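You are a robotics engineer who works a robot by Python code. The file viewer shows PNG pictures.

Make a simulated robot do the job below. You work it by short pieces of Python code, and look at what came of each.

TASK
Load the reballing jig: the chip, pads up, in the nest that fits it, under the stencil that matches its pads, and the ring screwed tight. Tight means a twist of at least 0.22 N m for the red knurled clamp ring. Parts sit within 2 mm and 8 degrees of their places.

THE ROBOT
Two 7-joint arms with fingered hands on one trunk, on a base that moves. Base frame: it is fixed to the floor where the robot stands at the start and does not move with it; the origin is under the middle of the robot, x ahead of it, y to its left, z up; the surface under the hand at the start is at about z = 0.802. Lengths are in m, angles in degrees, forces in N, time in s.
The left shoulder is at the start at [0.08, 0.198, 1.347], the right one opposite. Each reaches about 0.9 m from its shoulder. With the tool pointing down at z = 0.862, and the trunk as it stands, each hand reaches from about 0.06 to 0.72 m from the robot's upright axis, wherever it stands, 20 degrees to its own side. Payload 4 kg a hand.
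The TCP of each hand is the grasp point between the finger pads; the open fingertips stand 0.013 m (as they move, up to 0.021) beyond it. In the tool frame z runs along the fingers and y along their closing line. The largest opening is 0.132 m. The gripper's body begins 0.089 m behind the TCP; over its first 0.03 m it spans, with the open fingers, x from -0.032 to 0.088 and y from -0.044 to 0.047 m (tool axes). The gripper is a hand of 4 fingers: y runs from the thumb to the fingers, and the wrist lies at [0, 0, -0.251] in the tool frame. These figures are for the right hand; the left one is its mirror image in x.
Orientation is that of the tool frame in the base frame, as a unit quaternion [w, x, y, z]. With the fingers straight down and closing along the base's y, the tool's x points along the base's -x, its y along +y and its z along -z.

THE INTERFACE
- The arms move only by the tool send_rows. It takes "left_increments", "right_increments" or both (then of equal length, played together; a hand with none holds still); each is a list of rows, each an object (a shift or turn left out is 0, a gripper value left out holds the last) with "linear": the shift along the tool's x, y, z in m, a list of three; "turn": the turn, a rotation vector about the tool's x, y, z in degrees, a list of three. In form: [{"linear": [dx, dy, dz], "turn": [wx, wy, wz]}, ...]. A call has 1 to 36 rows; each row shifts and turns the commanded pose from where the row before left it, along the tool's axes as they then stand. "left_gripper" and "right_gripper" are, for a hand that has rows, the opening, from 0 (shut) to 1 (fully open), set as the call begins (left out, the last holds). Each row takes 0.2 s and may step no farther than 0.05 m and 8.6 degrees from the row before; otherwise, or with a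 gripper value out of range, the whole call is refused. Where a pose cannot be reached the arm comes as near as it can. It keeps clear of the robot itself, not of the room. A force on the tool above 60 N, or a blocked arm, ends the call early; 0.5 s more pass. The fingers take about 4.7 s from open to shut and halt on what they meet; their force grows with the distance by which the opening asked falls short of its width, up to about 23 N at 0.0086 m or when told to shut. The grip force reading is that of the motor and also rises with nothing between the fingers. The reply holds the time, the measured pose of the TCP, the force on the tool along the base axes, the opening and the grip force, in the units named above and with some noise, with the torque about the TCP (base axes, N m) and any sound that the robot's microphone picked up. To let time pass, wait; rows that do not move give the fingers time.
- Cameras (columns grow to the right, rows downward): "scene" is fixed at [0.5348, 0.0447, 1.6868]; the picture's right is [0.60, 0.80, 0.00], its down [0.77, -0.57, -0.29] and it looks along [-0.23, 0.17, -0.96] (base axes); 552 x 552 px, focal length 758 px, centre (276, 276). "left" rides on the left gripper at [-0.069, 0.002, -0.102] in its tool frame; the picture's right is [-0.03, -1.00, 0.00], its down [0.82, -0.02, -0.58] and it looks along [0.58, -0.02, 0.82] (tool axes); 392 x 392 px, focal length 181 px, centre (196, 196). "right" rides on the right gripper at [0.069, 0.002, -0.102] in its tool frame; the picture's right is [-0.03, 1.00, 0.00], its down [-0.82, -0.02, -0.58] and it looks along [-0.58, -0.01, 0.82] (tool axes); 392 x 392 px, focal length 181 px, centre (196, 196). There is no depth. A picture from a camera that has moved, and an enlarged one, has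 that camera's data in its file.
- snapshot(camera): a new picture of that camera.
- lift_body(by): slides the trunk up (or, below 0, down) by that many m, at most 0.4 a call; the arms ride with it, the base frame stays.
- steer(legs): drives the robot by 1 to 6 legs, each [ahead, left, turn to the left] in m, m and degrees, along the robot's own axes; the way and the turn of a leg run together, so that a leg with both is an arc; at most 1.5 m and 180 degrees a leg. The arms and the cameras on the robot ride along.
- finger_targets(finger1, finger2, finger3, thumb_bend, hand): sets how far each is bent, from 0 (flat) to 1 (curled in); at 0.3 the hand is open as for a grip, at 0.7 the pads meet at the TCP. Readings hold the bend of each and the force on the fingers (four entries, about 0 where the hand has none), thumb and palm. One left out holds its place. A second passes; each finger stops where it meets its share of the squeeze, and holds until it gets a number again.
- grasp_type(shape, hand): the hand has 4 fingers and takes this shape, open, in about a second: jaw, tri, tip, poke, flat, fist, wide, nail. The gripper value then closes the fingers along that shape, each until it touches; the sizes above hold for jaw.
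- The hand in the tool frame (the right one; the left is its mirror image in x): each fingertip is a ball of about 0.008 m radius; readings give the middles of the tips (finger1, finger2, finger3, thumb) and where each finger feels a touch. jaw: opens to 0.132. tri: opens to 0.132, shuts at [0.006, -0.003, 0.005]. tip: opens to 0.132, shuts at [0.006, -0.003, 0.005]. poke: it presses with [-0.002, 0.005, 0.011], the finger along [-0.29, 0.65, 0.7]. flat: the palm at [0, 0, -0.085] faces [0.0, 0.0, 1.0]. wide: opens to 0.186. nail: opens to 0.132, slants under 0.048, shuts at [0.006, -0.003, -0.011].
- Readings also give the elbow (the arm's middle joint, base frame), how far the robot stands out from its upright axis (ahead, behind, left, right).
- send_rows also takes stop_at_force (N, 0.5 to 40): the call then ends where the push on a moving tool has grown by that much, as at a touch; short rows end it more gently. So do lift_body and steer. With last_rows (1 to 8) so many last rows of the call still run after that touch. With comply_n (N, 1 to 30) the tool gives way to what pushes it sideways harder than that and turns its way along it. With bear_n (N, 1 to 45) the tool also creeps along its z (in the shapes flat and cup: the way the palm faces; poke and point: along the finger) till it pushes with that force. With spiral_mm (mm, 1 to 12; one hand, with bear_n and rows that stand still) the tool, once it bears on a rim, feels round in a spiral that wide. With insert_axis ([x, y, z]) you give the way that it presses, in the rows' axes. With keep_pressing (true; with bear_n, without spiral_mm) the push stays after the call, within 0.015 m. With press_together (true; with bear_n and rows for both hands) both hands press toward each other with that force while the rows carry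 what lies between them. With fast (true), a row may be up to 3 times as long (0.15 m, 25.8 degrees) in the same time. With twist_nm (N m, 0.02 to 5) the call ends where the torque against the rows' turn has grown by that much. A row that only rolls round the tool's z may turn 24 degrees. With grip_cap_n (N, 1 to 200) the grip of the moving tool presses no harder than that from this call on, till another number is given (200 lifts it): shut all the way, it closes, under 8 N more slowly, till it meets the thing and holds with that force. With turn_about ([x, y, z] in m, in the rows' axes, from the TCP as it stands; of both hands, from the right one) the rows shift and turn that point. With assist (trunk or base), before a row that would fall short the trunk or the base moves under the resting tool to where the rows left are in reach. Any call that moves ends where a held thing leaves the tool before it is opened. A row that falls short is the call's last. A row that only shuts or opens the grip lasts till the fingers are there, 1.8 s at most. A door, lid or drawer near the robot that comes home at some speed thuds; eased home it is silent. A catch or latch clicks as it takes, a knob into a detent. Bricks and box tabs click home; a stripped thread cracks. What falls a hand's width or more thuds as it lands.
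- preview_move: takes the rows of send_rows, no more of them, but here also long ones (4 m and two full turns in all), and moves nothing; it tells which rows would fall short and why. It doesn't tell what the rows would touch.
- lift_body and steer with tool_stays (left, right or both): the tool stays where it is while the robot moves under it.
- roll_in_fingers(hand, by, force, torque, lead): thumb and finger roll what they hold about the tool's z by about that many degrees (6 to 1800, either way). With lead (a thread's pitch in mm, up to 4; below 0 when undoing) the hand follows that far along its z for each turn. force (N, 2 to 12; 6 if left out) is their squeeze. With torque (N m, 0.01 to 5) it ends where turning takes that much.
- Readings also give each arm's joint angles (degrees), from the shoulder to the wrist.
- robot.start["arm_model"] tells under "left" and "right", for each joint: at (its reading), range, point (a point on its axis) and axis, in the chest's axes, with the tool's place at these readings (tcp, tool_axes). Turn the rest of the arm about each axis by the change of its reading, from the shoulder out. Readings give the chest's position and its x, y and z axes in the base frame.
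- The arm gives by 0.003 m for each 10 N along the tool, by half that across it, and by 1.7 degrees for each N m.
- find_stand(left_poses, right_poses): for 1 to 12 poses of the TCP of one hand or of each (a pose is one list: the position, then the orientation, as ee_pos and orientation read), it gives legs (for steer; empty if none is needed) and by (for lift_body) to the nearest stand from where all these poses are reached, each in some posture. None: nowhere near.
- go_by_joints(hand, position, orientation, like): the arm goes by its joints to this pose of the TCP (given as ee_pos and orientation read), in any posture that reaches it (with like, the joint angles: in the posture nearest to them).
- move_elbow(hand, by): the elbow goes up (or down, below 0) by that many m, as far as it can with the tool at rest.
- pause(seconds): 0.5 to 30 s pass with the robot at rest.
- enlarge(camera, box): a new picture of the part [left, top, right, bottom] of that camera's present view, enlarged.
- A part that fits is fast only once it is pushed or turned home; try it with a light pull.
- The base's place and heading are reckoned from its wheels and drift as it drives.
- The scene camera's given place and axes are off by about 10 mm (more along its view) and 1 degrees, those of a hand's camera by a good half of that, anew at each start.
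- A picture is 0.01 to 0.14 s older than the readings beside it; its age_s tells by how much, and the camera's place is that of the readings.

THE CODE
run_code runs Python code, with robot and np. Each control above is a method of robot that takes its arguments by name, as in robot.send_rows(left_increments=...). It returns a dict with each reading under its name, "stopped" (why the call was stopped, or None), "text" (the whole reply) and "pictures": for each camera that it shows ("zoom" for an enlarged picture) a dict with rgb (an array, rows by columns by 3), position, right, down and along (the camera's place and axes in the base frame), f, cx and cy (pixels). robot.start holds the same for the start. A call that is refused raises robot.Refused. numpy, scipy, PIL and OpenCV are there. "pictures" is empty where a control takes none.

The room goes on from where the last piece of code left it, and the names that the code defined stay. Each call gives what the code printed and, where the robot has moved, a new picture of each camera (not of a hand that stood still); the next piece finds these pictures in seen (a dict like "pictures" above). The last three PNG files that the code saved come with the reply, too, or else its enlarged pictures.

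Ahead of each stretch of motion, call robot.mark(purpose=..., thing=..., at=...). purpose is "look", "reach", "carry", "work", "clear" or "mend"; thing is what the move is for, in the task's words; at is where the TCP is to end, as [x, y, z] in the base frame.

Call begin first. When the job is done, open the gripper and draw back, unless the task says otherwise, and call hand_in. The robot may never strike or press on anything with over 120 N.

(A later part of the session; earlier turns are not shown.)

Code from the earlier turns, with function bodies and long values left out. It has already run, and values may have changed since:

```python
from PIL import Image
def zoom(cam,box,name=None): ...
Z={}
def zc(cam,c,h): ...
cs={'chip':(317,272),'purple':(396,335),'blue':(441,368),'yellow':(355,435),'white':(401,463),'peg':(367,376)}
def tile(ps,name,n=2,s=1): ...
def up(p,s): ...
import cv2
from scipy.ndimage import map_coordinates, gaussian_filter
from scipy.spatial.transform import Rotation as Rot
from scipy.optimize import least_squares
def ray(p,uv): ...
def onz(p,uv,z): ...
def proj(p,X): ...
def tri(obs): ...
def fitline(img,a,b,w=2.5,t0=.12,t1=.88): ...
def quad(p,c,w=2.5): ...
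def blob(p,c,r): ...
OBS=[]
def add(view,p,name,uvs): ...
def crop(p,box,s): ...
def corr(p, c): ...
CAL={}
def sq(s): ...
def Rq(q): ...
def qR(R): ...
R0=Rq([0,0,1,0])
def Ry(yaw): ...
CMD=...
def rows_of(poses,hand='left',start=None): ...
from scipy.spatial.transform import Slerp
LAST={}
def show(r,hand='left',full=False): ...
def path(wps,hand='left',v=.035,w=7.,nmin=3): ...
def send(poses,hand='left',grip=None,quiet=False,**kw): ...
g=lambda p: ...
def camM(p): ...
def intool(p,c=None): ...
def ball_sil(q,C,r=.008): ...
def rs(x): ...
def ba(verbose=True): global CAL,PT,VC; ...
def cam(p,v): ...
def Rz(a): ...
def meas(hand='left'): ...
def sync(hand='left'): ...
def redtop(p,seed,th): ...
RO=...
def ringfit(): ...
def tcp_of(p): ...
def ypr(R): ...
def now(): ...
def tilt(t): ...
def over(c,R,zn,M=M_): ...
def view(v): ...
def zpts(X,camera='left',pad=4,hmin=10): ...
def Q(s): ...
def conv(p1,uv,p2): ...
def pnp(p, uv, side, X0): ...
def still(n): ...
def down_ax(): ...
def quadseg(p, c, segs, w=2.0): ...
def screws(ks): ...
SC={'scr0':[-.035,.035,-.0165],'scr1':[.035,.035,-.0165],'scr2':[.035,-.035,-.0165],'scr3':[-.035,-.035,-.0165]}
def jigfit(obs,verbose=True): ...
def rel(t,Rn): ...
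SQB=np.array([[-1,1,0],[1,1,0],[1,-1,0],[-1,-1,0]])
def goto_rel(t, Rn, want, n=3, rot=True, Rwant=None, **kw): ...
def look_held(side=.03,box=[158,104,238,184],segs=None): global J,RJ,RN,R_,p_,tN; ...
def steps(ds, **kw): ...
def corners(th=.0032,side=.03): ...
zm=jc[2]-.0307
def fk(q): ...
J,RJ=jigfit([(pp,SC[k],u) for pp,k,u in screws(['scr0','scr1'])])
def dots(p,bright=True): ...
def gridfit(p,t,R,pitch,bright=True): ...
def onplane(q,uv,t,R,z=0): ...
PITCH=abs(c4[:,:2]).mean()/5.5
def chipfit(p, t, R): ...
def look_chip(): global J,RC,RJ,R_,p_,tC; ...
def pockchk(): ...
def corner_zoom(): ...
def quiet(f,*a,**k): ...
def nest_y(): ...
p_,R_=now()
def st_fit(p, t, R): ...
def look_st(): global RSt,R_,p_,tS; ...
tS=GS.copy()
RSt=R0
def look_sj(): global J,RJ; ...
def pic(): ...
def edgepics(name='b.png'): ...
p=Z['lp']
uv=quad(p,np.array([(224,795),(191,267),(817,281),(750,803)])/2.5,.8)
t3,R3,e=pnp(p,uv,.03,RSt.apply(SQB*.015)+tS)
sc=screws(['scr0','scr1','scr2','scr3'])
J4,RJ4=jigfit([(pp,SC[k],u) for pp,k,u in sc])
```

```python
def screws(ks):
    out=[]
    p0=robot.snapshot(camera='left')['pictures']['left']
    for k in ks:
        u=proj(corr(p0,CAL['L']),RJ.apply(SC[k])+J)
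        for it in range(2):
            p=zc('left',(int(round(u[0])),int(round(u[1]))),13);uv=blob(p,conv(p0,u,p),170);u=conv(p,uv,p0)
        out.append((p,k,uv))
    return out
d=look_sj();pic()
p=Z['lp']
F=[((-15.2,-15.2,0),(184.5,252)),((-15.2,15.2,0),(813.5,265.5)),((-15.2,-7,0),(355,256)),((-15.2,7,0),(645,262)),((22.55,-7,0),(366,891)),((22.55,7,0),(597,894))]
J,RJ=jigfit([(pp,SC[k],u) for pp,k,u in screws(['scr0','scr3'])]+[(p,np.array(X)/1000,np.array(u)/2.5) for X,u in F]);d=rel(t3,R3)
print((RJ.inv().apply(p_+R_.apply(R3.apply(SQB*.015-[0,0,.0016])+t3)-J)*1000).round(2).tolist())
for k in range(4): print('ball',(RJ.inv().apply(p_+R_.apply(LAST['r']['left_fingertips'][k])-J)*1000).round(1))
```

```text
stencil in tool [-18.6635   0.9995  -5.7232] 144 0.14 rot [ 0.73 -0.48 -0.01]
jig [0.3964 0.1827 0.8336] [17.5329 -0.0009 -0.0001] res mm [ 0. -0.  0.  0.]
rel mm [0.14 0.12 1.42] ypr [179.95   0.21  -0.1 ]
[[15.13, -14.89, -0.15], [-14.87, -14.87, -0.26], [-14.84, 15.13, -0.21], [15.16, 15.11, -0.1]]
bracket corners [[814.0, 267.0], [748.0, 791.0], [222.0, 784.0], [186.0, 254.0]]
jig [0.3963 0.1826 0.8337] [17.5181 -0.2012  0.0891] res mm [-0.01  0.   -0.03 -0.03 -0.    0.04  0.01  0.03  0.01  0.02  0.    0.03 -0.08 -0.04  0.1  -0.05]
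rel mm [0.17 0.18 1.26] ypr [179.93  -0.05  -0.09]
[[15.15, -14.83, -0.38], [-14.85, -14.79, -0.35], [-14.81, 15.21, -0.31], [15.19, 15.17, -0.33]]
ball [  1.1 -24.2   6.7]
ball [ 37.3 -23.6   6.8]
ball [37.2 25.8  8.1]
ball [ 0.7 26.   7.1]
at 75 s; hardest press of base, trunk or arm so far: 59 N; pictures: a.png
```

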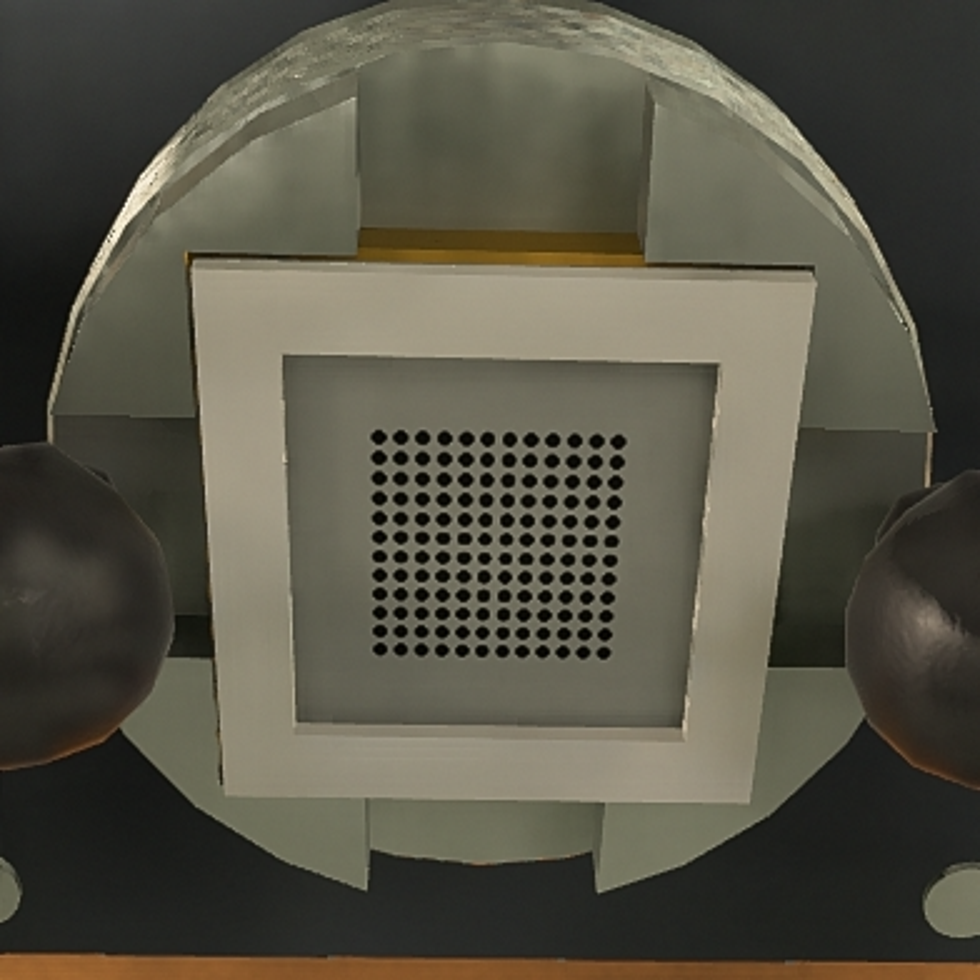

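```python
robot.mark(purpose='mend',thing='white stencil, nudged off the bracket ledges',at=[float(v) for v in p_+RJ.apply([-.0018,-.0063,0])])
RJ=Rz(17.55)
r=steps(np.array([[-.2,-1.5,0],[-.4,-3.3,0],[-.6,-4.5,0],[-.9,-5,0],[-1.3,-5.4,0],[-1.7,-5.8,0],[-2.1,-6.2,0],[-2.1,-6.2,0]])/1000,stop_at_force=3)
tS=tS+[.002,-.006,0]
def look_st():
    global p_,R_,tS,RSt
    p_,R_=now();m=proj(intool(robot.start['pictures']['left']),tS).round().astype(int)
    p=Z['ls']=zc('left',(int(m[0]),int(m[1])),32);tS,RSt,n,sd=st_fit(p,tS,RSt)
    print('stencil in tool',tS*1000,n,sd,'rot',(R0.inv()*RSt).as_rotvec(degrees=True).round(2))
try: d=look_sj()
finally: pic()
```

```text
t 76.9 stop None 
 pos [0.4132, 0.1831, 0.8272] ypr [-162.64    0.59   -0.84] cmd [0.4139 0.1829 0.8295] 
 F [0.0, 0.8, 1.5] T [0.02, 0.0, -0.01] gap 0.035 gf 0.0 ff [0.0, 0.0, 0.0, 0.1, 1.7, 0.0] 
 tips [[-0.0177, 0.0253, -0.0115], [0.0185, 0.0247, -0.0112], [0.0184, -0.0247, -0.0119], [-0.0181, -0.0249, -0.0112]] 
 q [-12.9, -17.4, 54.7, 61.0, 40.7, -121.5, -17.9]
 > left_touch: [-, -, -, [-0.021, -0.0212, -0.0059]]
 > left joints allow a turn about the tool's z of: [160.0, -200.0]
 > hardest press of base, trunk or arm so far: 59 N
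 > stops so far: 2
stencil in tool [-16.2307  -3.992   -6.6339] 144 0.14 rot [ 0.79 -0.51  0.11]
jig [0.3956 0.1832 0.8335] [17.6013 -0.0006  0.0001] res mm [ 0. -0.  0. -0.]
rel mm [ 0.05 -0.38  1.55] ypr [-179.97    0.2     0.01]
[[15.06, -15.37, 0.0], [-14.94, -15.38, -0.1], [-14.95, 14.62, -0.11], [15.05, 14.63, -0.0]]
bracket corners [[921.0, 327.0], [839.0, 838.0], [317.0, 832.0], [300.0, 315.0]]
at 77 s; hardest press of base, trunk or arm so far: 59 N; pictures: scene, left, a.png
```

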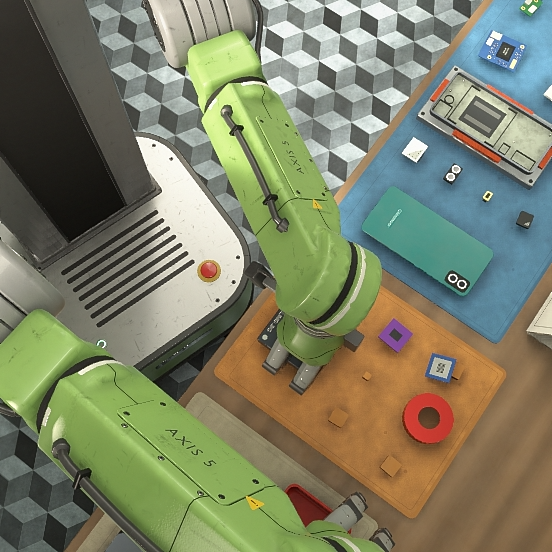

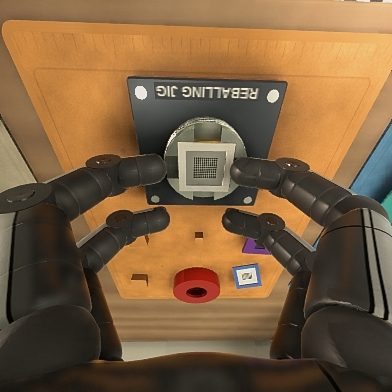

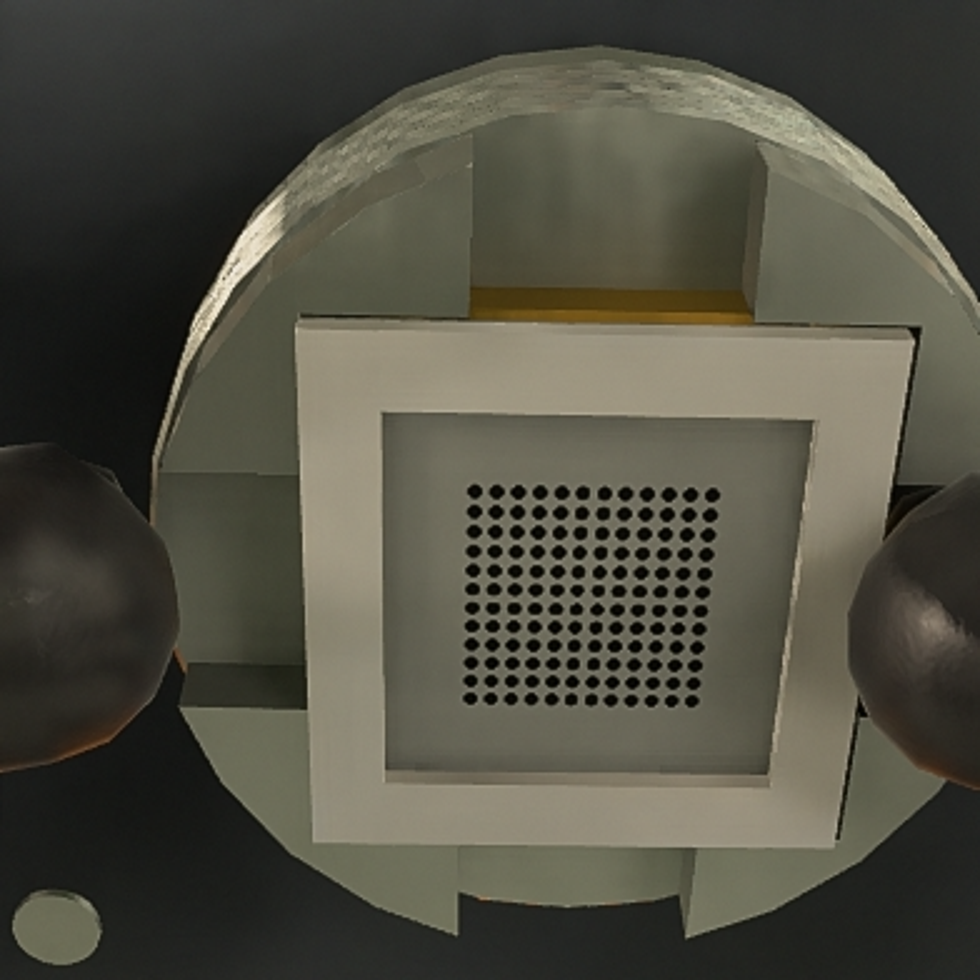

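```python
p=Z['l3_wh'];p3,R3_=tcp_of(p);uv=quad(p,np.array([(176,557),(96,198),(538,1),(521,492)])/1.5,1.)
tw,Rw_,e=pnp(p,uv,.03,R3_.inv().apply(Q('wh')-p3));print(e)
tg,Rg_,n,sd=gridfit(p,tw+Rw_.apply([0,0,-.0015]),Rw_,PITCH*.9965,False);print(n,sd,Rw_.inv().apply(tg-tw)*1000)
p=Z['l3_yel'];uv=quad(p,np.array([(101,459),(69,91),(582,104),(512,468)])/1.5,2)
ty,Ry_,e=pnp(p,uv,.03,R3_.inv().apply(Q('yb')-p3));print(e)
print('stencil top corners over the mat',(R3_.apply(Rw_.apply(SQB*.015)+tw-ty)[:,2]+.0032)*1000, (Ry_.inv().apply(Rw_.apply(SQB*.015)+tw-ty)[:,2]+.0032)*1000)
edgepics()
Image.fromarray(g({'rgb':crop(Z['r_blue'],(230,80,392,242),5)})).save('c.png')
```

```text
0.10366983480412273
143 0.13 [-0.0363  0.0228 -1.5056]
0.014878369512530298
stencil top corners over the mat [ 6.7815  0.8681 11.2636 17.177 ] [ 6.8247  0.9664 11.3807 17.239 ]
at 77 s; hardest press of base, trunk or arm so far: 59 N; pictures: b.png, c.png
```

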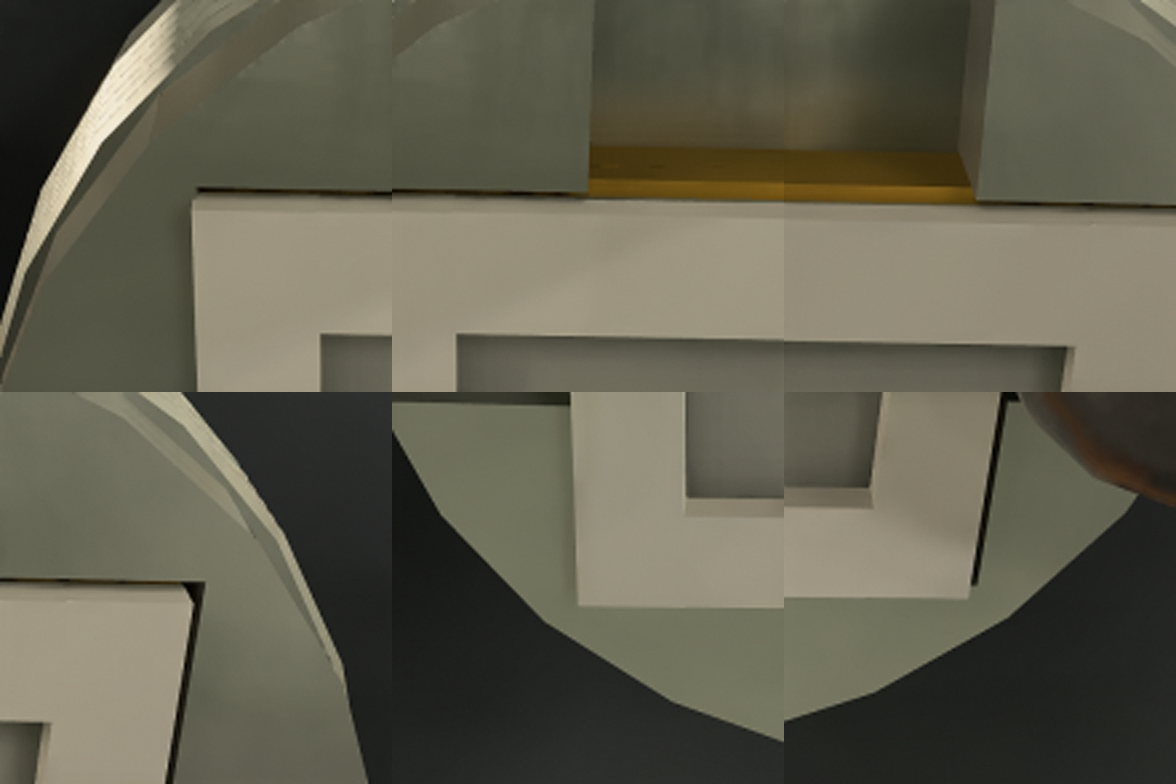

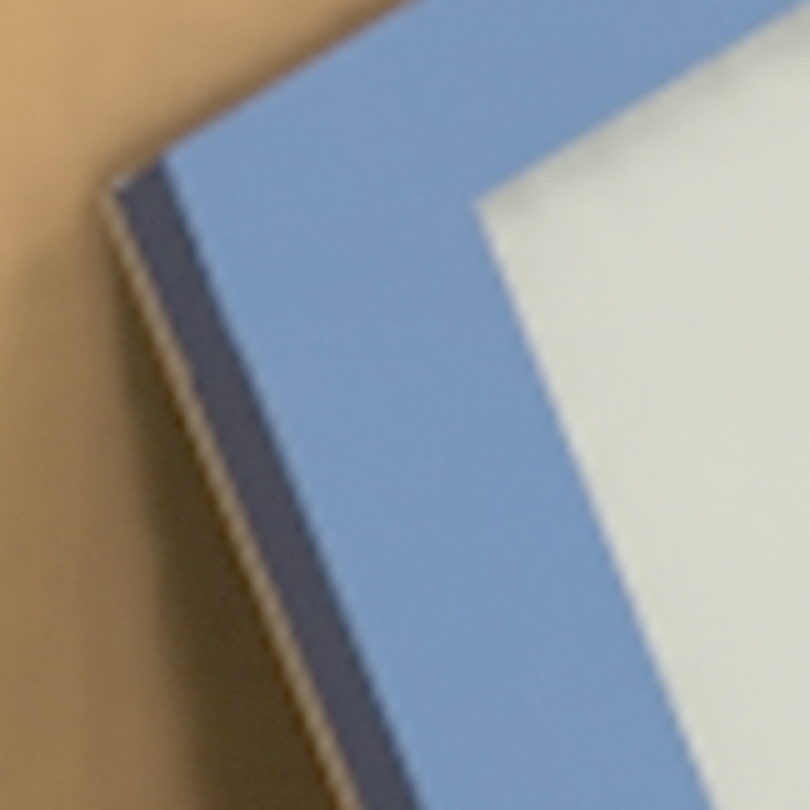

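```python
Z['wblock']=zc('scene',cs['white'],23)
Z['wblock2']=zc('scene',(391,466),14)
tile([Z['wblock'],Z['wblock2']],'a.png')
# block height from the L3 view, relative to the nest's top
q=intool(Z['l3_f']);Rl=R3_.inv()*Rz(18.75)
for top,bot in (((606,829),(608,774)),((777,827),(767,771))):
    b=onplane(q,np.array(bot)/2.5,ty,Rl,-.0032)
    print([(h,((onplane(q,np.array(top)/2.5,ty,Rl,-.0032+h)-b)[:2]*1000).round(2)) for h in (.0065,.007,.0075,.008)])
```

```text
[(0.0065, array([-1.17,  0.43])), (0.007, array([-0.52,  0.52])), (0.0075, array([0.13, 0.61])), (0.008, array([0.78, 0.7 ]))]
[(0.0065, array([-1.28, -0.45])), (0.007, array([-0.64, -0.25])), (0.0075, array([ 0.  , -0.05])), (0.008, array([0.65, 0.15]))]
at 77 s; hardest press of base, trunk or arm so far: 59 N; pictures: a.png
```

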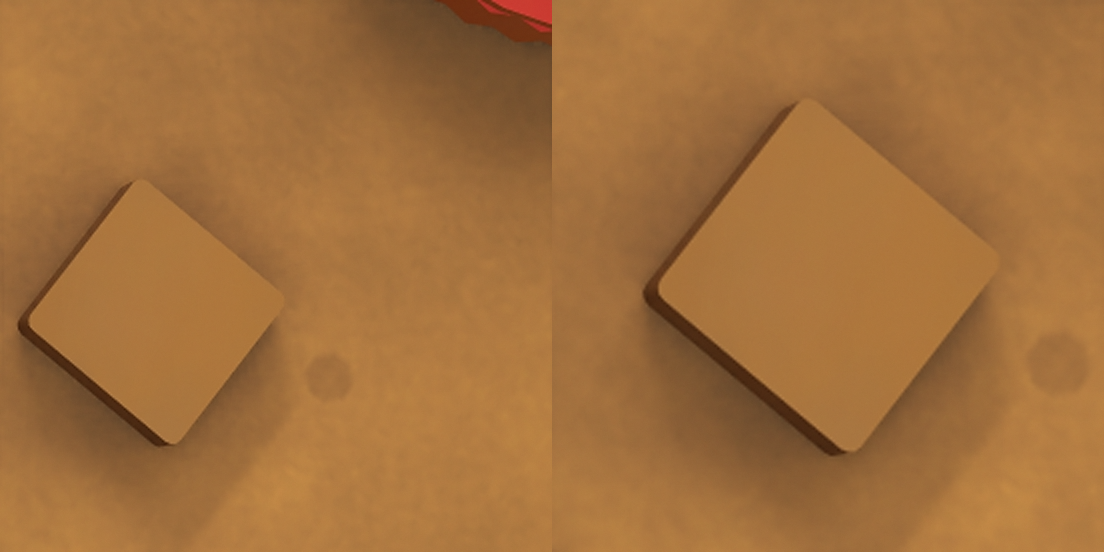

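```python
q=cam(Z['wblock'],'S');uvw=np.array([o[3] for o in OBS if o[0]=='S' and o[2].startswith('wh')])
hs=np.array([6.82,.97,11.38,17.24])/1000
W=np.array([onz(q,u,zm+h) for u,h in zip(uvw,hs)]);c=W.mean(0);Rw2=Rot.align_vectors(W-c,SQB*.015)[0];print(sq(W))
bq=quad(Z['wblock'],[(138,174),(289,298),(174,448),(25,322)],2.5);print(bq)
for u in bq: print((Rw2.inv().apply(onz(q,u,zm+.00745)-c)*1000).round(2))
# same-view widths: stencil top, bracket pocket
p=zoom('left',[172,136,244,208]);X=RSt.apply(SQB*.015)+tS
uv=quadseg(p,proj(intool(p),X),[[(.1,.9)],[(.1,.9)],[(.05,.3),(.85,.97)],[(.1,.9)]],.8);t3,R3,e=pnp(p,uv,.03,X);print(e);rel(t3,R3)
tg,Rg_,n,sd=gridfit(p,t3+R3.apply([0,0,-.0018]),R3,.0123/11,False);print('foil with the chip pitch');rel(tg,Rg_)
a=zc('left',(216,142),8);Image.fromarray(g({'rgb':up(a,2.5)})).save('a.png');print(a['f'])
qq=corr(a,CAL['L'])
for X in [(-15.2,7,0),(-15.2,7,-1),(-15.2,7,-4.5),(-14.2,7,0)]: print(X,proj(qq,RJ.apply(np.array(X)/1000)+J)*2.5)
```

```text
(array([0.5807, 0.1786, 0.8117]), np.float64(42.68), np.float64(30.09), array([-0.0911,  0.3864,  0.9178]))
[[139.5229 174.5456]
 [289.1546 299.3235]
 [173.9282 448.878 ]
 [ 24.0105 322.7982]]
[-13.9    7.2   -2.04]
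[ 1.84 -1.61 -2.02]
[ -6.24 -16.09  -9.19]
[-21.98  -7.26  -9.21]
0.04908746682107079
rel mm [ 0.   -0.38  1.52] ypr [179.98   0.21   0.06]
foil with the chip pitch
rel mm [ 0.23 -0.35 -0.3 ] ypr [-179.96    0.27    0.03]
2892.8
(-15.2, 7, 0) [684.3493 507.5057]
(-15.2, 7, -1) [674.6526 480.5978]
(-15.2, 7, -4.5) [641.9723 389.9115]
(-14.2, 7, 0) [676.2078 582.3753]
at 77 s; hardest press of base, trunk or arm so far: 59 N; pictures: a.png
```

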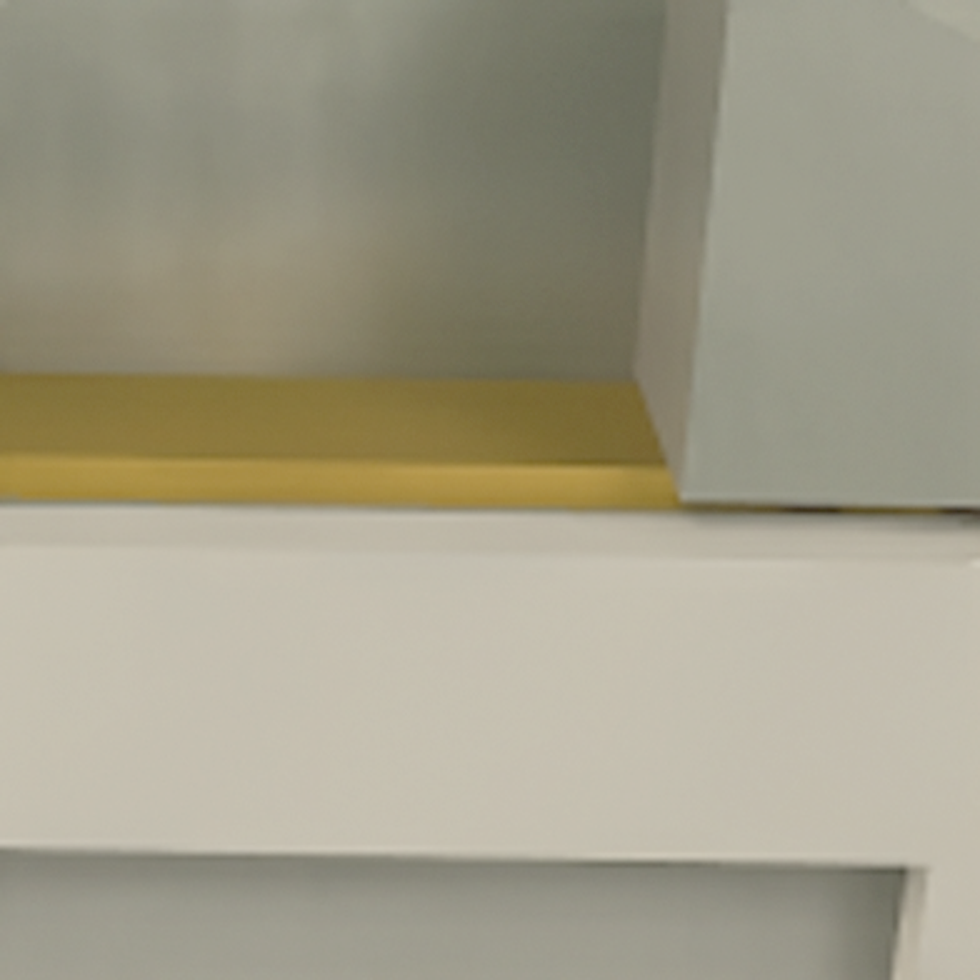

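```python
th=RJ.inv().apply(p_+R_.apply([-.0181,-.0256,-.0112])-J);print(th*1000)
dy=.0125-th[1];dx=-.004-th[0];up_h=.0015+.008+.002-th[2]
robot.mark(purpose='work',thing='white stencil, pressed home',at=[float(v) for v in p_+RJ.apply([dx,dy,up_h-.0025])])
r=steps([[.0003,.001,up_h*.4],[0,.0003,up_h],[dx*.5,dy*.5,up_h+.001],[dx,dy,up_h+.0003],[dx,dy,up_h-.0005],[dx,dy,up_h-.0005]])
tS=tS-R_.inv().apply(RJ.apply([dx,dy,up_h-.0005]));d=look_sj()
th=RJ.inv().apply(p_+R_.apply([-.0181,-.0256,-.0112])-J);print('thumb',th*1000)
if abs(th[1]-.0125)<.0016:
    r=send(still(4),bear_n=2);d=look_sj()
def pic():
    p0=robot.snapshot(camera='left')['pictures']['left'];u=proj(corr(p0,CAL['L']),J).round().astype(int)
    p=Z['lp']=zc('left',(int(u[0]),int(u[1])),46);Image.fromarray(up(p,2.5)).save('a.png')
pic()
```

```text
[-1.8486 21.1715  6.3847]
t 78.6 stop None 
 pos [0.4145, 0.1741, 0.8339] ypr [-162.63    0.59   -0.84] cmd [0.413  0.1751 0.8332] 
 F [0.1, 0.8, -0.5] T [-0.03, -0.02, 0.02] gap 0.0348 gf 0.1 ff [0.1, 0.0, 0.1, 0.0, 0.1, 0.1] 
 tips [[-0.0177, 0.0253, -0.0115], [0.0185, 0.0247, -0.0112], [0.0184, -0.0247, -0.0119], [-0.0181, -0.0249, -0.0112]] 
 q [-14.2, -17.0, 55.6, 60.3, 41.2, -122.3, -16.1]
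 > left joints allow a turn about the tool's z of: [160.0, -190.0]
 > hardest press of base, trunk or arm so far: 59 N
 > stops so far: 2
stencil in tool [-14.5283 -13.3341  -1.0351] 137 0.13 rot [ 0.8  -0.48  0.  ]
jig [0.3948 0.1832 0.8334] [17.666  -0.0005 -0.0001] res mm [ 0. -0. -0. -0.]
rel mm [ 0.09 -0.29  1.36] ypr [179.95   0.04   0.15]
[[15.08, -15.31, -0.19], [-14.92, -15.28, -0.21], [-14.89, 14.72, -0.29], [15.11, 14.69, -0.27]]
thumb [-3.561  11.8612 11.63  ]
t 79.9 stop None 
 pos [0.4143, 0.1736, 0.831] ypr [-162.62    0.48   -0.85] cmd [0.4143 0.1736 0.831 ] 
 F [0.1, 0.7, 2.0] T [0.03, 0.05, -0.05] gap 0.0349 gf 0.0 ff [0.0, 0.0, 0.0, 0.1, 1.7, 0.0] 
 tips [[-0.0177, 0.0253, -0.0115], [0.0185, 0.0247, -0.0112], [0.0184, -0.0247, -0.0119], [-0.0181, -0.0249, -0.0112]] 
 q [-14.2, -16.8, 55.2, 60.1, 40.9, -121.9, -16.3]
 > left_mean force: [-0.4, -0.26, 0.96]
 > left_touch: [-, -, -, [-0.0186, -0.0249, -0.0038]]
 > right_mean force: [0.13, -0.18, -0.27]
 > left joints allow a turn about the tool's z of: [160.0, -200.0]
 > hardest press of base, trunk or arm so far: 59 N
 > stops so far: 2
stencil in tool [ -8.7349 -14.9214   9.4059] 80 1.82 rot [ 0.76 -0.14  0.03]
jig [0.3959 0.1831 0.8348] [17.5587  0.0004  0.0008] res mm [-0. -0.  0.  0.]
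rel mm [  5.88   1.31 -11.16] ypr [180.     0.45   0.03]
[[20.9, -13.69, -12.63], [-9.1, -13.69, -12.86], [-9.1, 16.31, -12.88], [20.9, 16.31, -12.65]]
at 80 s; hardest press of base, trunk or arm so far: 59 N; pictures: scene, left, a.png
```

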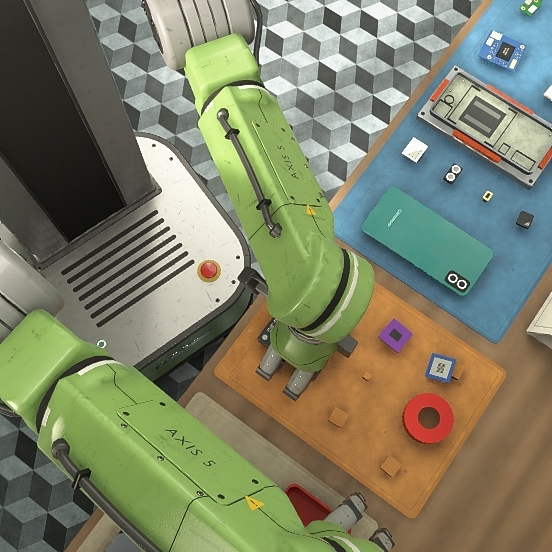

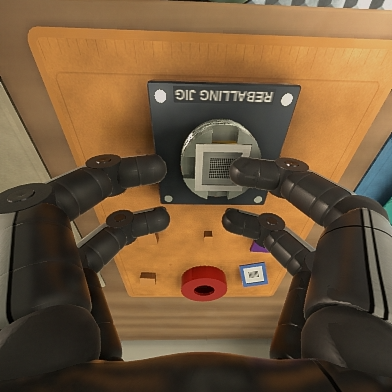

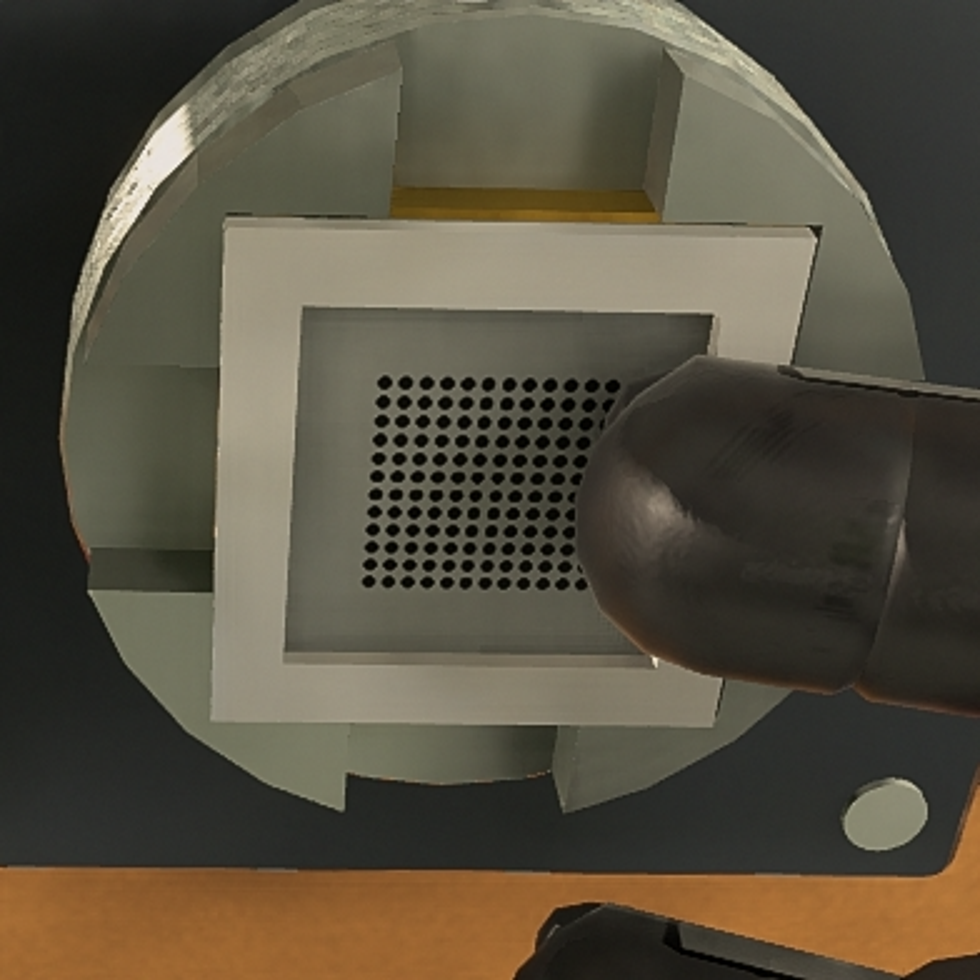

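```python
p=Z['lp'];uv=quadseg(p,np.array([(211,720),(222,225),(816,238),(712,726)])/2.5,[[(.1,.9)],[(.1,.9)],[(.03,.22),(.93,.98)],[(.1,.9)]],.8)
tS,RSt,e=pnp(p,uv,.03,R0.apply(SQB*.015)+[-.0145,-.0133,-.003]);print(e);rel(tS,RSt)
tg,Rg_,n,sd=gridfit(p,tS+RSt.apply([0,0,-.0015]),RSt,PITCH*.9965,False);print(n,sd);rel(tg+Rg_.apply([0,0,.0015]),Rg_)
```

```text
0.1425962557379563
rel mm [-0.06 -0.37  1.42] ypr [179.97   0.06   0.18]
130 0.12
rel mm [ 0.02 -0.31  1.37] ypr [-179.99    0.19    0.12]
at 80 s; hardest press of base, trunk or arm so far: 59 N; pictures: none, as the robot has not moved
```

```python
Z['ring2']=zc('scene',(428,418),30)
RO[0]=('S',Z['ring2'],redtop(Z['ring2'],(280,100),.12));RG=ringfit()
rc=RG[:3].copy();Rr=Ry(-60)
CMD['left']=[p_.copy(),R_];sl=Slerp([0,1],Rot.concatenate([R_,Rr]));H=np.r_[rc[:2],zm+.055]
robot.mark(purpose='reach',thing='red knurled clamp ring',at=[float(rc[0]),float(rc[1]),float(zm+.02)])
ps=[(p_+[0,0,.005],R_)];sv=list(CMD['left']);CMD['left']=list(ps[0])
ps+=path([(p_+[.004,.001,.035],sl(.05)),((p_+H)/2*[1,1,0]+[0,0,p_[2]+.05],sl(.55)),(H,Rr)],v=.02,w=7.5);CMD['left']=sv
r=send(ps,grip=1)
r=robot.grasp_type(shape='jaw',hand='left');show(r)
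p_,R_=now();print(p_,ypr(R_))
Z['l30']=zoom('left',[136,115,256,235]);Image.fromarray(up(Z['l30'],2.5)).save('a.png')
Z['s30']=zc('scene',(306,329),26);Z['jig3']=zc('scene',(306,333),52);tile([Z['s30'],Z['jig3']],'b.png')
def jigmoved():
    p=zc('scene',(306,333),52);return np.array([blob(p,c,17)-blob(Z['jig2'],c,17) for c in [(238,56),(490,232),(312,480),(57,298)]])
print(jigmoved())
```

```text
ring [0.5603 0.2354 0.8176 0.0283 0.013 ] 0.06541493492288365
t 84.0 stop None 
 pos [0.5603, 0.2339, 0.8538] ypr [-59.75   0.16   0.04] cmd [0.5603 0.2354 0.8576] 
 F [-0.3, -0.4, 0.4] T [-0.03, -0.01, 0.0] gap 0.1315 gf 0.1 ff [0.1, 0.1, 0.0, 0.0, 0.0, 0.0] 
 tips [[-0.0186, 0.0746, 0.0051], [0.0186, 0.0745, 0.0046], [0.0184, -0.0749, 0.0046], [-0.0176, -0.0735, 0.0048]] 
 q [-3.3, 18.8, 47.1, 23.2, 34.4, -108.0, 68.3]
 > left joints allow a turn about the tool's z of: [240.0, -110.0]
 > hardest press of base, trunk or arm so far: 59 N
 > stops so far: 2
t 84.9 stop None 
 pos [0.5604, 0.2338, 0.8537] ypr [-59.75   0.16   0.04] cmd [0.5603 0.2354 0.8576] 
 F [-0.6, 0.1, 0.5] T [0.0, -0.01, 0.0] gap 0.1315 gf 0.0 ff [0.0, 0.0, 0.1, 0.1, 0.0, 0.0] 
 tips [[-0.0186, 0.0746, 0.0051], [0.0186, 0.0745, 0.0046], [0.0184, -0.0749, 0.0046], [-0.0176, -0.0735, 0.0048]] 
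 q [-3.3, 18.7, 47.1, 23.2, 34.4, -108.0, 68.3]
 > hardest press of base, trunk or arm so far: 59 N
 > stops so far: 2
[0.5597 0.2335 0.8557] [-59.66   0.2    0.02]
[[-0.0068 -0.0507]
 [-0.0265 -0.0637]
 [ 0.      0.    ]
 [ 0.      0.    ]]
at 85 s; hardest press of base, trunk or arm so far: 59 N; pictures: scene, left, a.png, b.png
```

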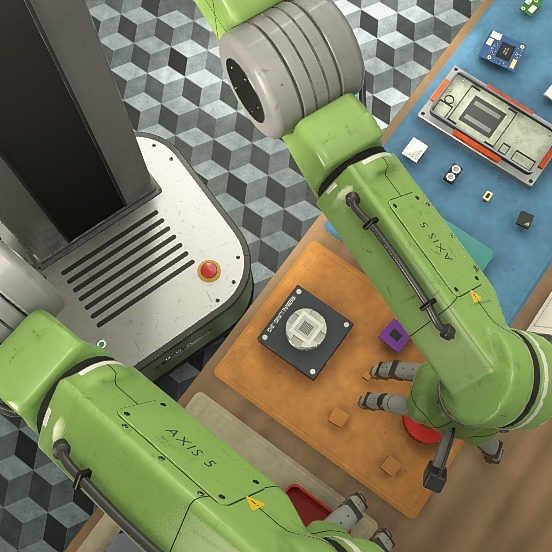

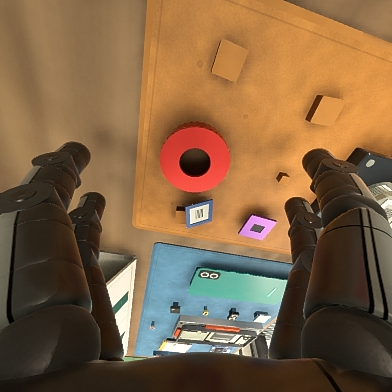

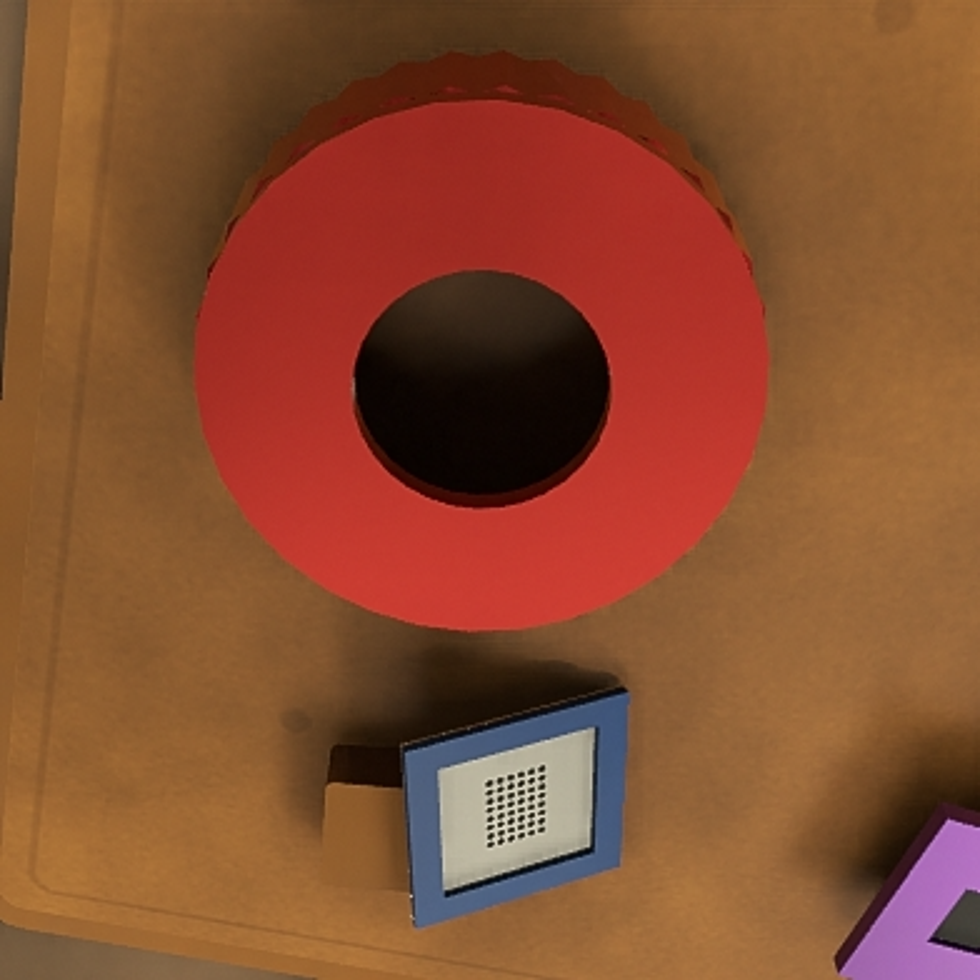

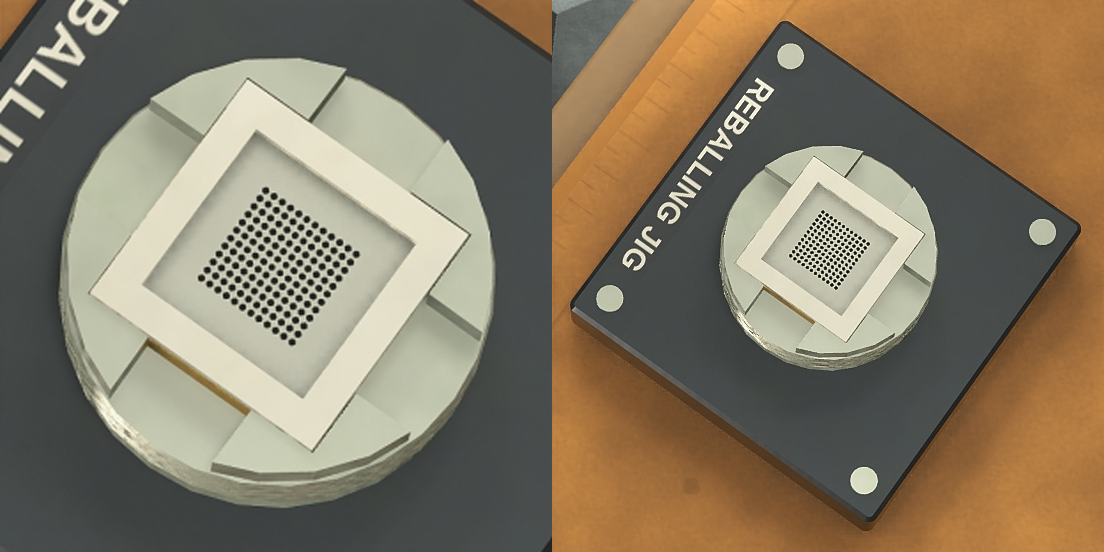

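```python
def ring_in_tool(t0,Rn=None,free=False,box=None):
    # top face of the ring: outer and bore circles, edge points by radial search
    q0=intool(robot.start['pictures']['left']);Rn=Rn or R_.inv();t=np.array(t0,float)
    u=proj(q0,t).round().astype(int);h=int(.036*181/((t-q0['position'])@q0['along']))+3
    p=Z['lr']=zc('left',(int(u[0]),int(u[1])-3),h);q=intool(p)
    im=gaussian_filter(p['rgb'].astype(float),(.6,.6,0));A=np.linspace(0,2*np.pi,90,endpoint=False);U=np.stack([np.cos(A),np.sin(A),0*A],1)
    for w in (.003,.0012,.0005):
        E=[]
        for rad in (.0283,.013):
            s=np.linspace(-w,w,61)+rad
            for uu in U:
                uv=proj(q,Rn.apply(s[:,None]*uu)+t);pr=np.stack([map_coordinates(im[...,k],[uv[:,1]-.5,uv[:,0]-.5],order=1) for k in range(3)],1)
                red=pr[:,0]-1.4*pr[:,1];gr=np.gradient(red)*(-1 if rad>.02 else 1);i=gr.argmax()
                if 2<i<58 and red.max()-red.min()>25: E.append((rad,uv[i]))
        def f(x):
            R=Rn*Rot.from_rotvec([x[3],x[4],0]);return np.r_[[(np.linalg.norm(onplane(q,uv,x[:3],R))-rad)*1000 for rad,uv in E],x[3:5]*(1 if free else 3000)]
        s=least_squares(f,np.r_[t,0,0],x_scale=.001,loss='cauchy',f_scale=.15);t=s.x[:3];Rn=Rn*Rot.from_rotvec([s.x[3],s.x[4],0])
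    img=up(p,2).copy()
    for rad in (.0283,.013):
        for uv in proj(q,Rn.apply(U[::3]*rad)+t)*2: cv2.circle(img,(int(uv[0]),int(uv[1])),1,(0,255,255),-1)
    Image.fromarray(img).save('a.png');print('ring top in tool',(t*1000).round(2),'normal',Rn.apply([0,0,1]),len(E),np.median(abs(s.fun)).round(3))
    return t,Rn
tR,RRn=ring_in_tool(R_.inv().apply(rc-p_))
rw=p_+R_.apply(tR);print(rw)
CMD['left']=[p_.copy(),R_];H=rw+[0,0,.018]
r=send([(p_+(H-p_)*u,Rr) for u in (.08,.2,.35,.5,.65,.78,.9,.97,1)],grip=.062/.132)
p_,R_=now();tR,RRn=ring_in_tool(R_.inv().apply(rw-p_))
```

```text
ring top in tool [ 0.68  1.5  36.52] normal [ 0.0035  0.0004 -1.    ] 171 0.119
[0.5606 0.2349 0.8192]
t 86.9 stop None 
 pos [0.5606, 0.2382, 0.8371] ypr [-60.26  -0.35   0.07] cmd [0.5606 0.2349 0.8372] 
 F [0.0, -0.1, -0.6] T [-0.04, -0.03, 0.01] gap 0.0617 gf 0.0 ff [0.0, 0.1, 0.0, 0.0, 0.0, 0.0] 
 tips [[-0.0177, 0.0379, 0.0047], [0.0181, 0.0387, 0.0044], [0.0178, -0.0383, 0.005], [-0.0176, -0.0392, 0.0052]] 
 q [-2.9, 19.5, 43.9, 24.2, 33.5, -105.5, 66.2]
 > left joints allow a turn about the tool's z of: [240.0, -110.0]
 > hardest press of base, trunk or arm so far: 59 N
 > stops so far: 2
ring top in tool [-0.56 -0.06 18.42] normal [-0.0059  0.0036 -1.    ] 171 0.094
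at 87 s; hardest press of base, trunk or arm so far: 59 N; pictures: scene, left, a.png
```

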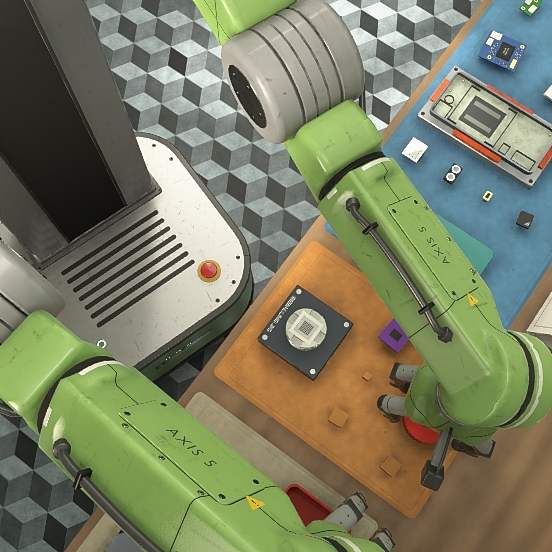

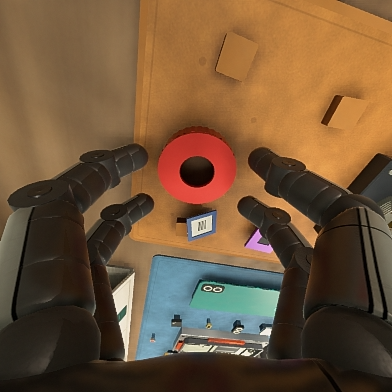

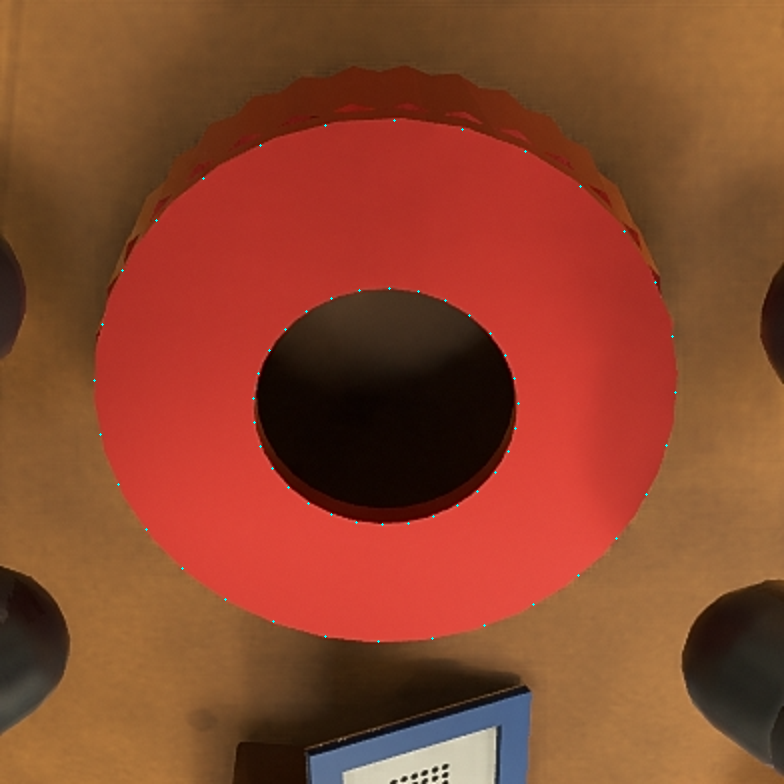

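```python
CMD['left']=[p_.copy(),R_];H=p_+R_.apply(tR)+[0,0,-.0003]
r=send([(p_+(H-p_)*u,Rr) for u in (.2,.45,.7,.88,1)],stop_at_force=3)
r=send(still(5),grip=0,grip_cap_n=12)
p_,R_=now();tR,RRn=ring_in_tool([0,0,0],free=True)
```

```text
t 88.4 stop None 
 pos [0.5614, 0.2367, 0.8161] ypr [-60.26   0.1   -0.06] cmd [0.5607 0.2358 0.8173] 
 F [0.3, -0.1, 0.1] T [-0.03, 0.02, 0.01] gap 0.062 gf 0.2 ff [0.0, 0.1, 0.0, 0.1, 0.0, 0.0] 
 tips [[-0.0175, 0.0391, 0.005], [0.0181, 0.0387, 0.0044], [0.0182, -0.0384, 0.0045], [-0.0176, -0.0392, 0.0052]] 
 q [-3.1, 22.1, 39.4, 23.0, 31.6, -101.8, 64.7]
 > left joints allow a turn about the tool's z of: [240.0, -110.0]
 > hardest press of base, trunk or arm so far: 59 N
 > stops so far: 2
t 90.5 stop None 
 pos [0.5613, 0.2368, 0.816] ypr [-60.26   0.1   -0.06] cmd [0.5607 0.2358 0.8173] 
 F [0.4, 0.1, 0.0] T [-0.02, 0.0, 0.03] gap 0.0408 gf 12.3 ff [10.3, 9.3, 9.5, 0.0, 9.5, 0.1] 
 tips [[-0.0186, 0.0288, 0.0052], [0.0182, 0.0269, 0.0059], [0.0172, -0.0274, 0.0052], [-0.0185, -0.0281, 0.0057]] 
 q [-3.1, 22.1, 39.4, 23.0, 31.6, -101.9, 64.7]
 > left_mean force: [0.03, 0.08, 0.05]
 > left_touch: [[-0.0167, 0.0241, 0.0046], [0.0154, 0.0237, 0.0053], [0.0158, -0.0232, 0.0049], [-0.0159, -0.0234, 0.0051]]
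 > right_mean force: [-0.1, 0.12, -0.01]
 > left joints allow a turn about the tool's z of: [240.0, -110.0]
 > hardest press of base, trunk or arm so far: 59 N
 > stops so far: 2
ring top in tool [ 0.08  0.35 -1.46] normal [ 0.006   0.0032 -1.    ] 161 0.115
at 91 s; hardest press of base, trunk or arm so far: 59 N; pictures: scene, left, a.png
```

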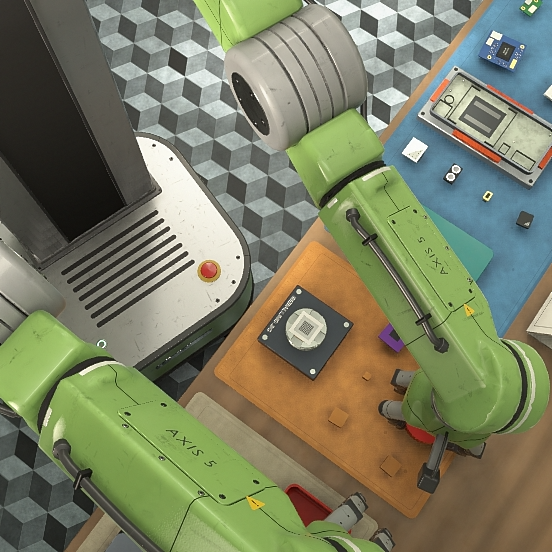

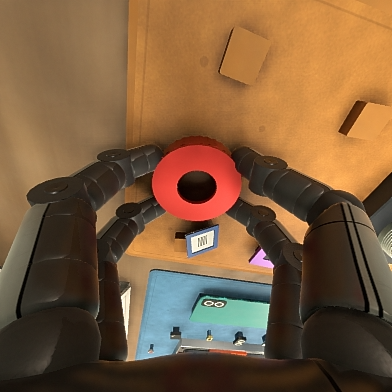

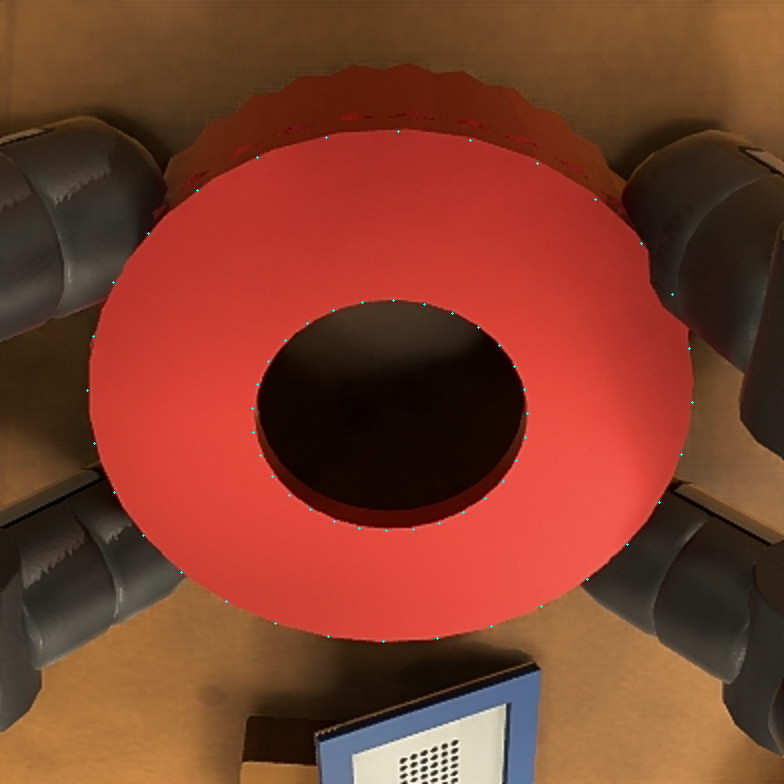

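```python
Jw=np.array([.3942,.1825,.8337]);Rt=Ry(16);T=Jw+[0,0,.024]
robot.mark(purpose='carry',thing='red knurled clamp ring, onto the jig',at=[float(v) for v in Jw+[0,0,.01]])
CMD['left']=[p_.copy(),R_];sl=Slerp([0,1],Rot.concatenate([R_,Rt]));top=T[2]+.01
ps=path([(p_+[0,0,.022],R_),(np.r_[(p_*.75+T*.25)[:2],top],sl(.3)),(np.r_[(p_*.15+T*.85)[:2],top],sl(.92)),(T,Rt)],v=.016,w=7)
r=send(ps+[ps[-1]])
p_,R_=now();print(p_,ypr(R_));tR,RRn=ring_in_tool(tR,RRn,free=True)
J=Jw.copy();J,RJ=jigfit([(pp,SC[k],u) for pp,k,u in screws(['scr1','scr2'])]);d=rel(tR,RRn)
Z['l31']=zoom('left',[116,80,276,240]);Image.fromarray(up(Z['l31'],2)).save('b.png')
```

```text
t 93.9 stop None 
 pos [0.3942, 0.1818, 0.8588] ypr [15.98 -0.03  0.23] cmd [0.3942 0.1825 0.8577] 
 F [-0.4, -0.6, -0.6] T [0.0, -0.03, 0.0] gap 0.0408 gf 12.2 ff [10.2, 9.5, 9.5, 0.0, 9.6, 0.1] 
 tips [[-0.0186, 0.0288, 0.0052], [0.0182, 0.0269, 0.0059], [0.0172, -0.0274, 0.0052], [-0.0185, -0.0281, 0.0057]] 
 q [-13.2, -33.5, 88.4, 36.6, 36.1, -111.7, 155.8]
 > left_touch: [[-0.0161, 0.0237, 0.0054], [0.0147, 0.0232, 0.0049], [0.0155, -0.0233, 0.0056], [-0.0159, -0.0231, 0.0048]]
 > left joints allow a turn about the tool's z of: [350.0, -20.0]
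 > hardest press of base, trunk or arm so far: 59 N
 > stops so far: 2
[0.3945 0.1801 0.8587] [16.21  0.03  0.25]
ring top in tool [ 0.23  0.22 -1.04] normal [-0.0039 -0.0062 -1.    ] 154 0.097
jig [0.3928 0.1806 0.8333] [17.6759  0.0005 -0.0005] res mm [-0. -0. -0.  0.]
rel mm [ 1.29 -0.88 26.49] ypr [58.73 -0.4   0.52]
at 94 s; hardest press of base, trunk or arm so far: 59 N; pictures: scene, left, a.png, b.png
```

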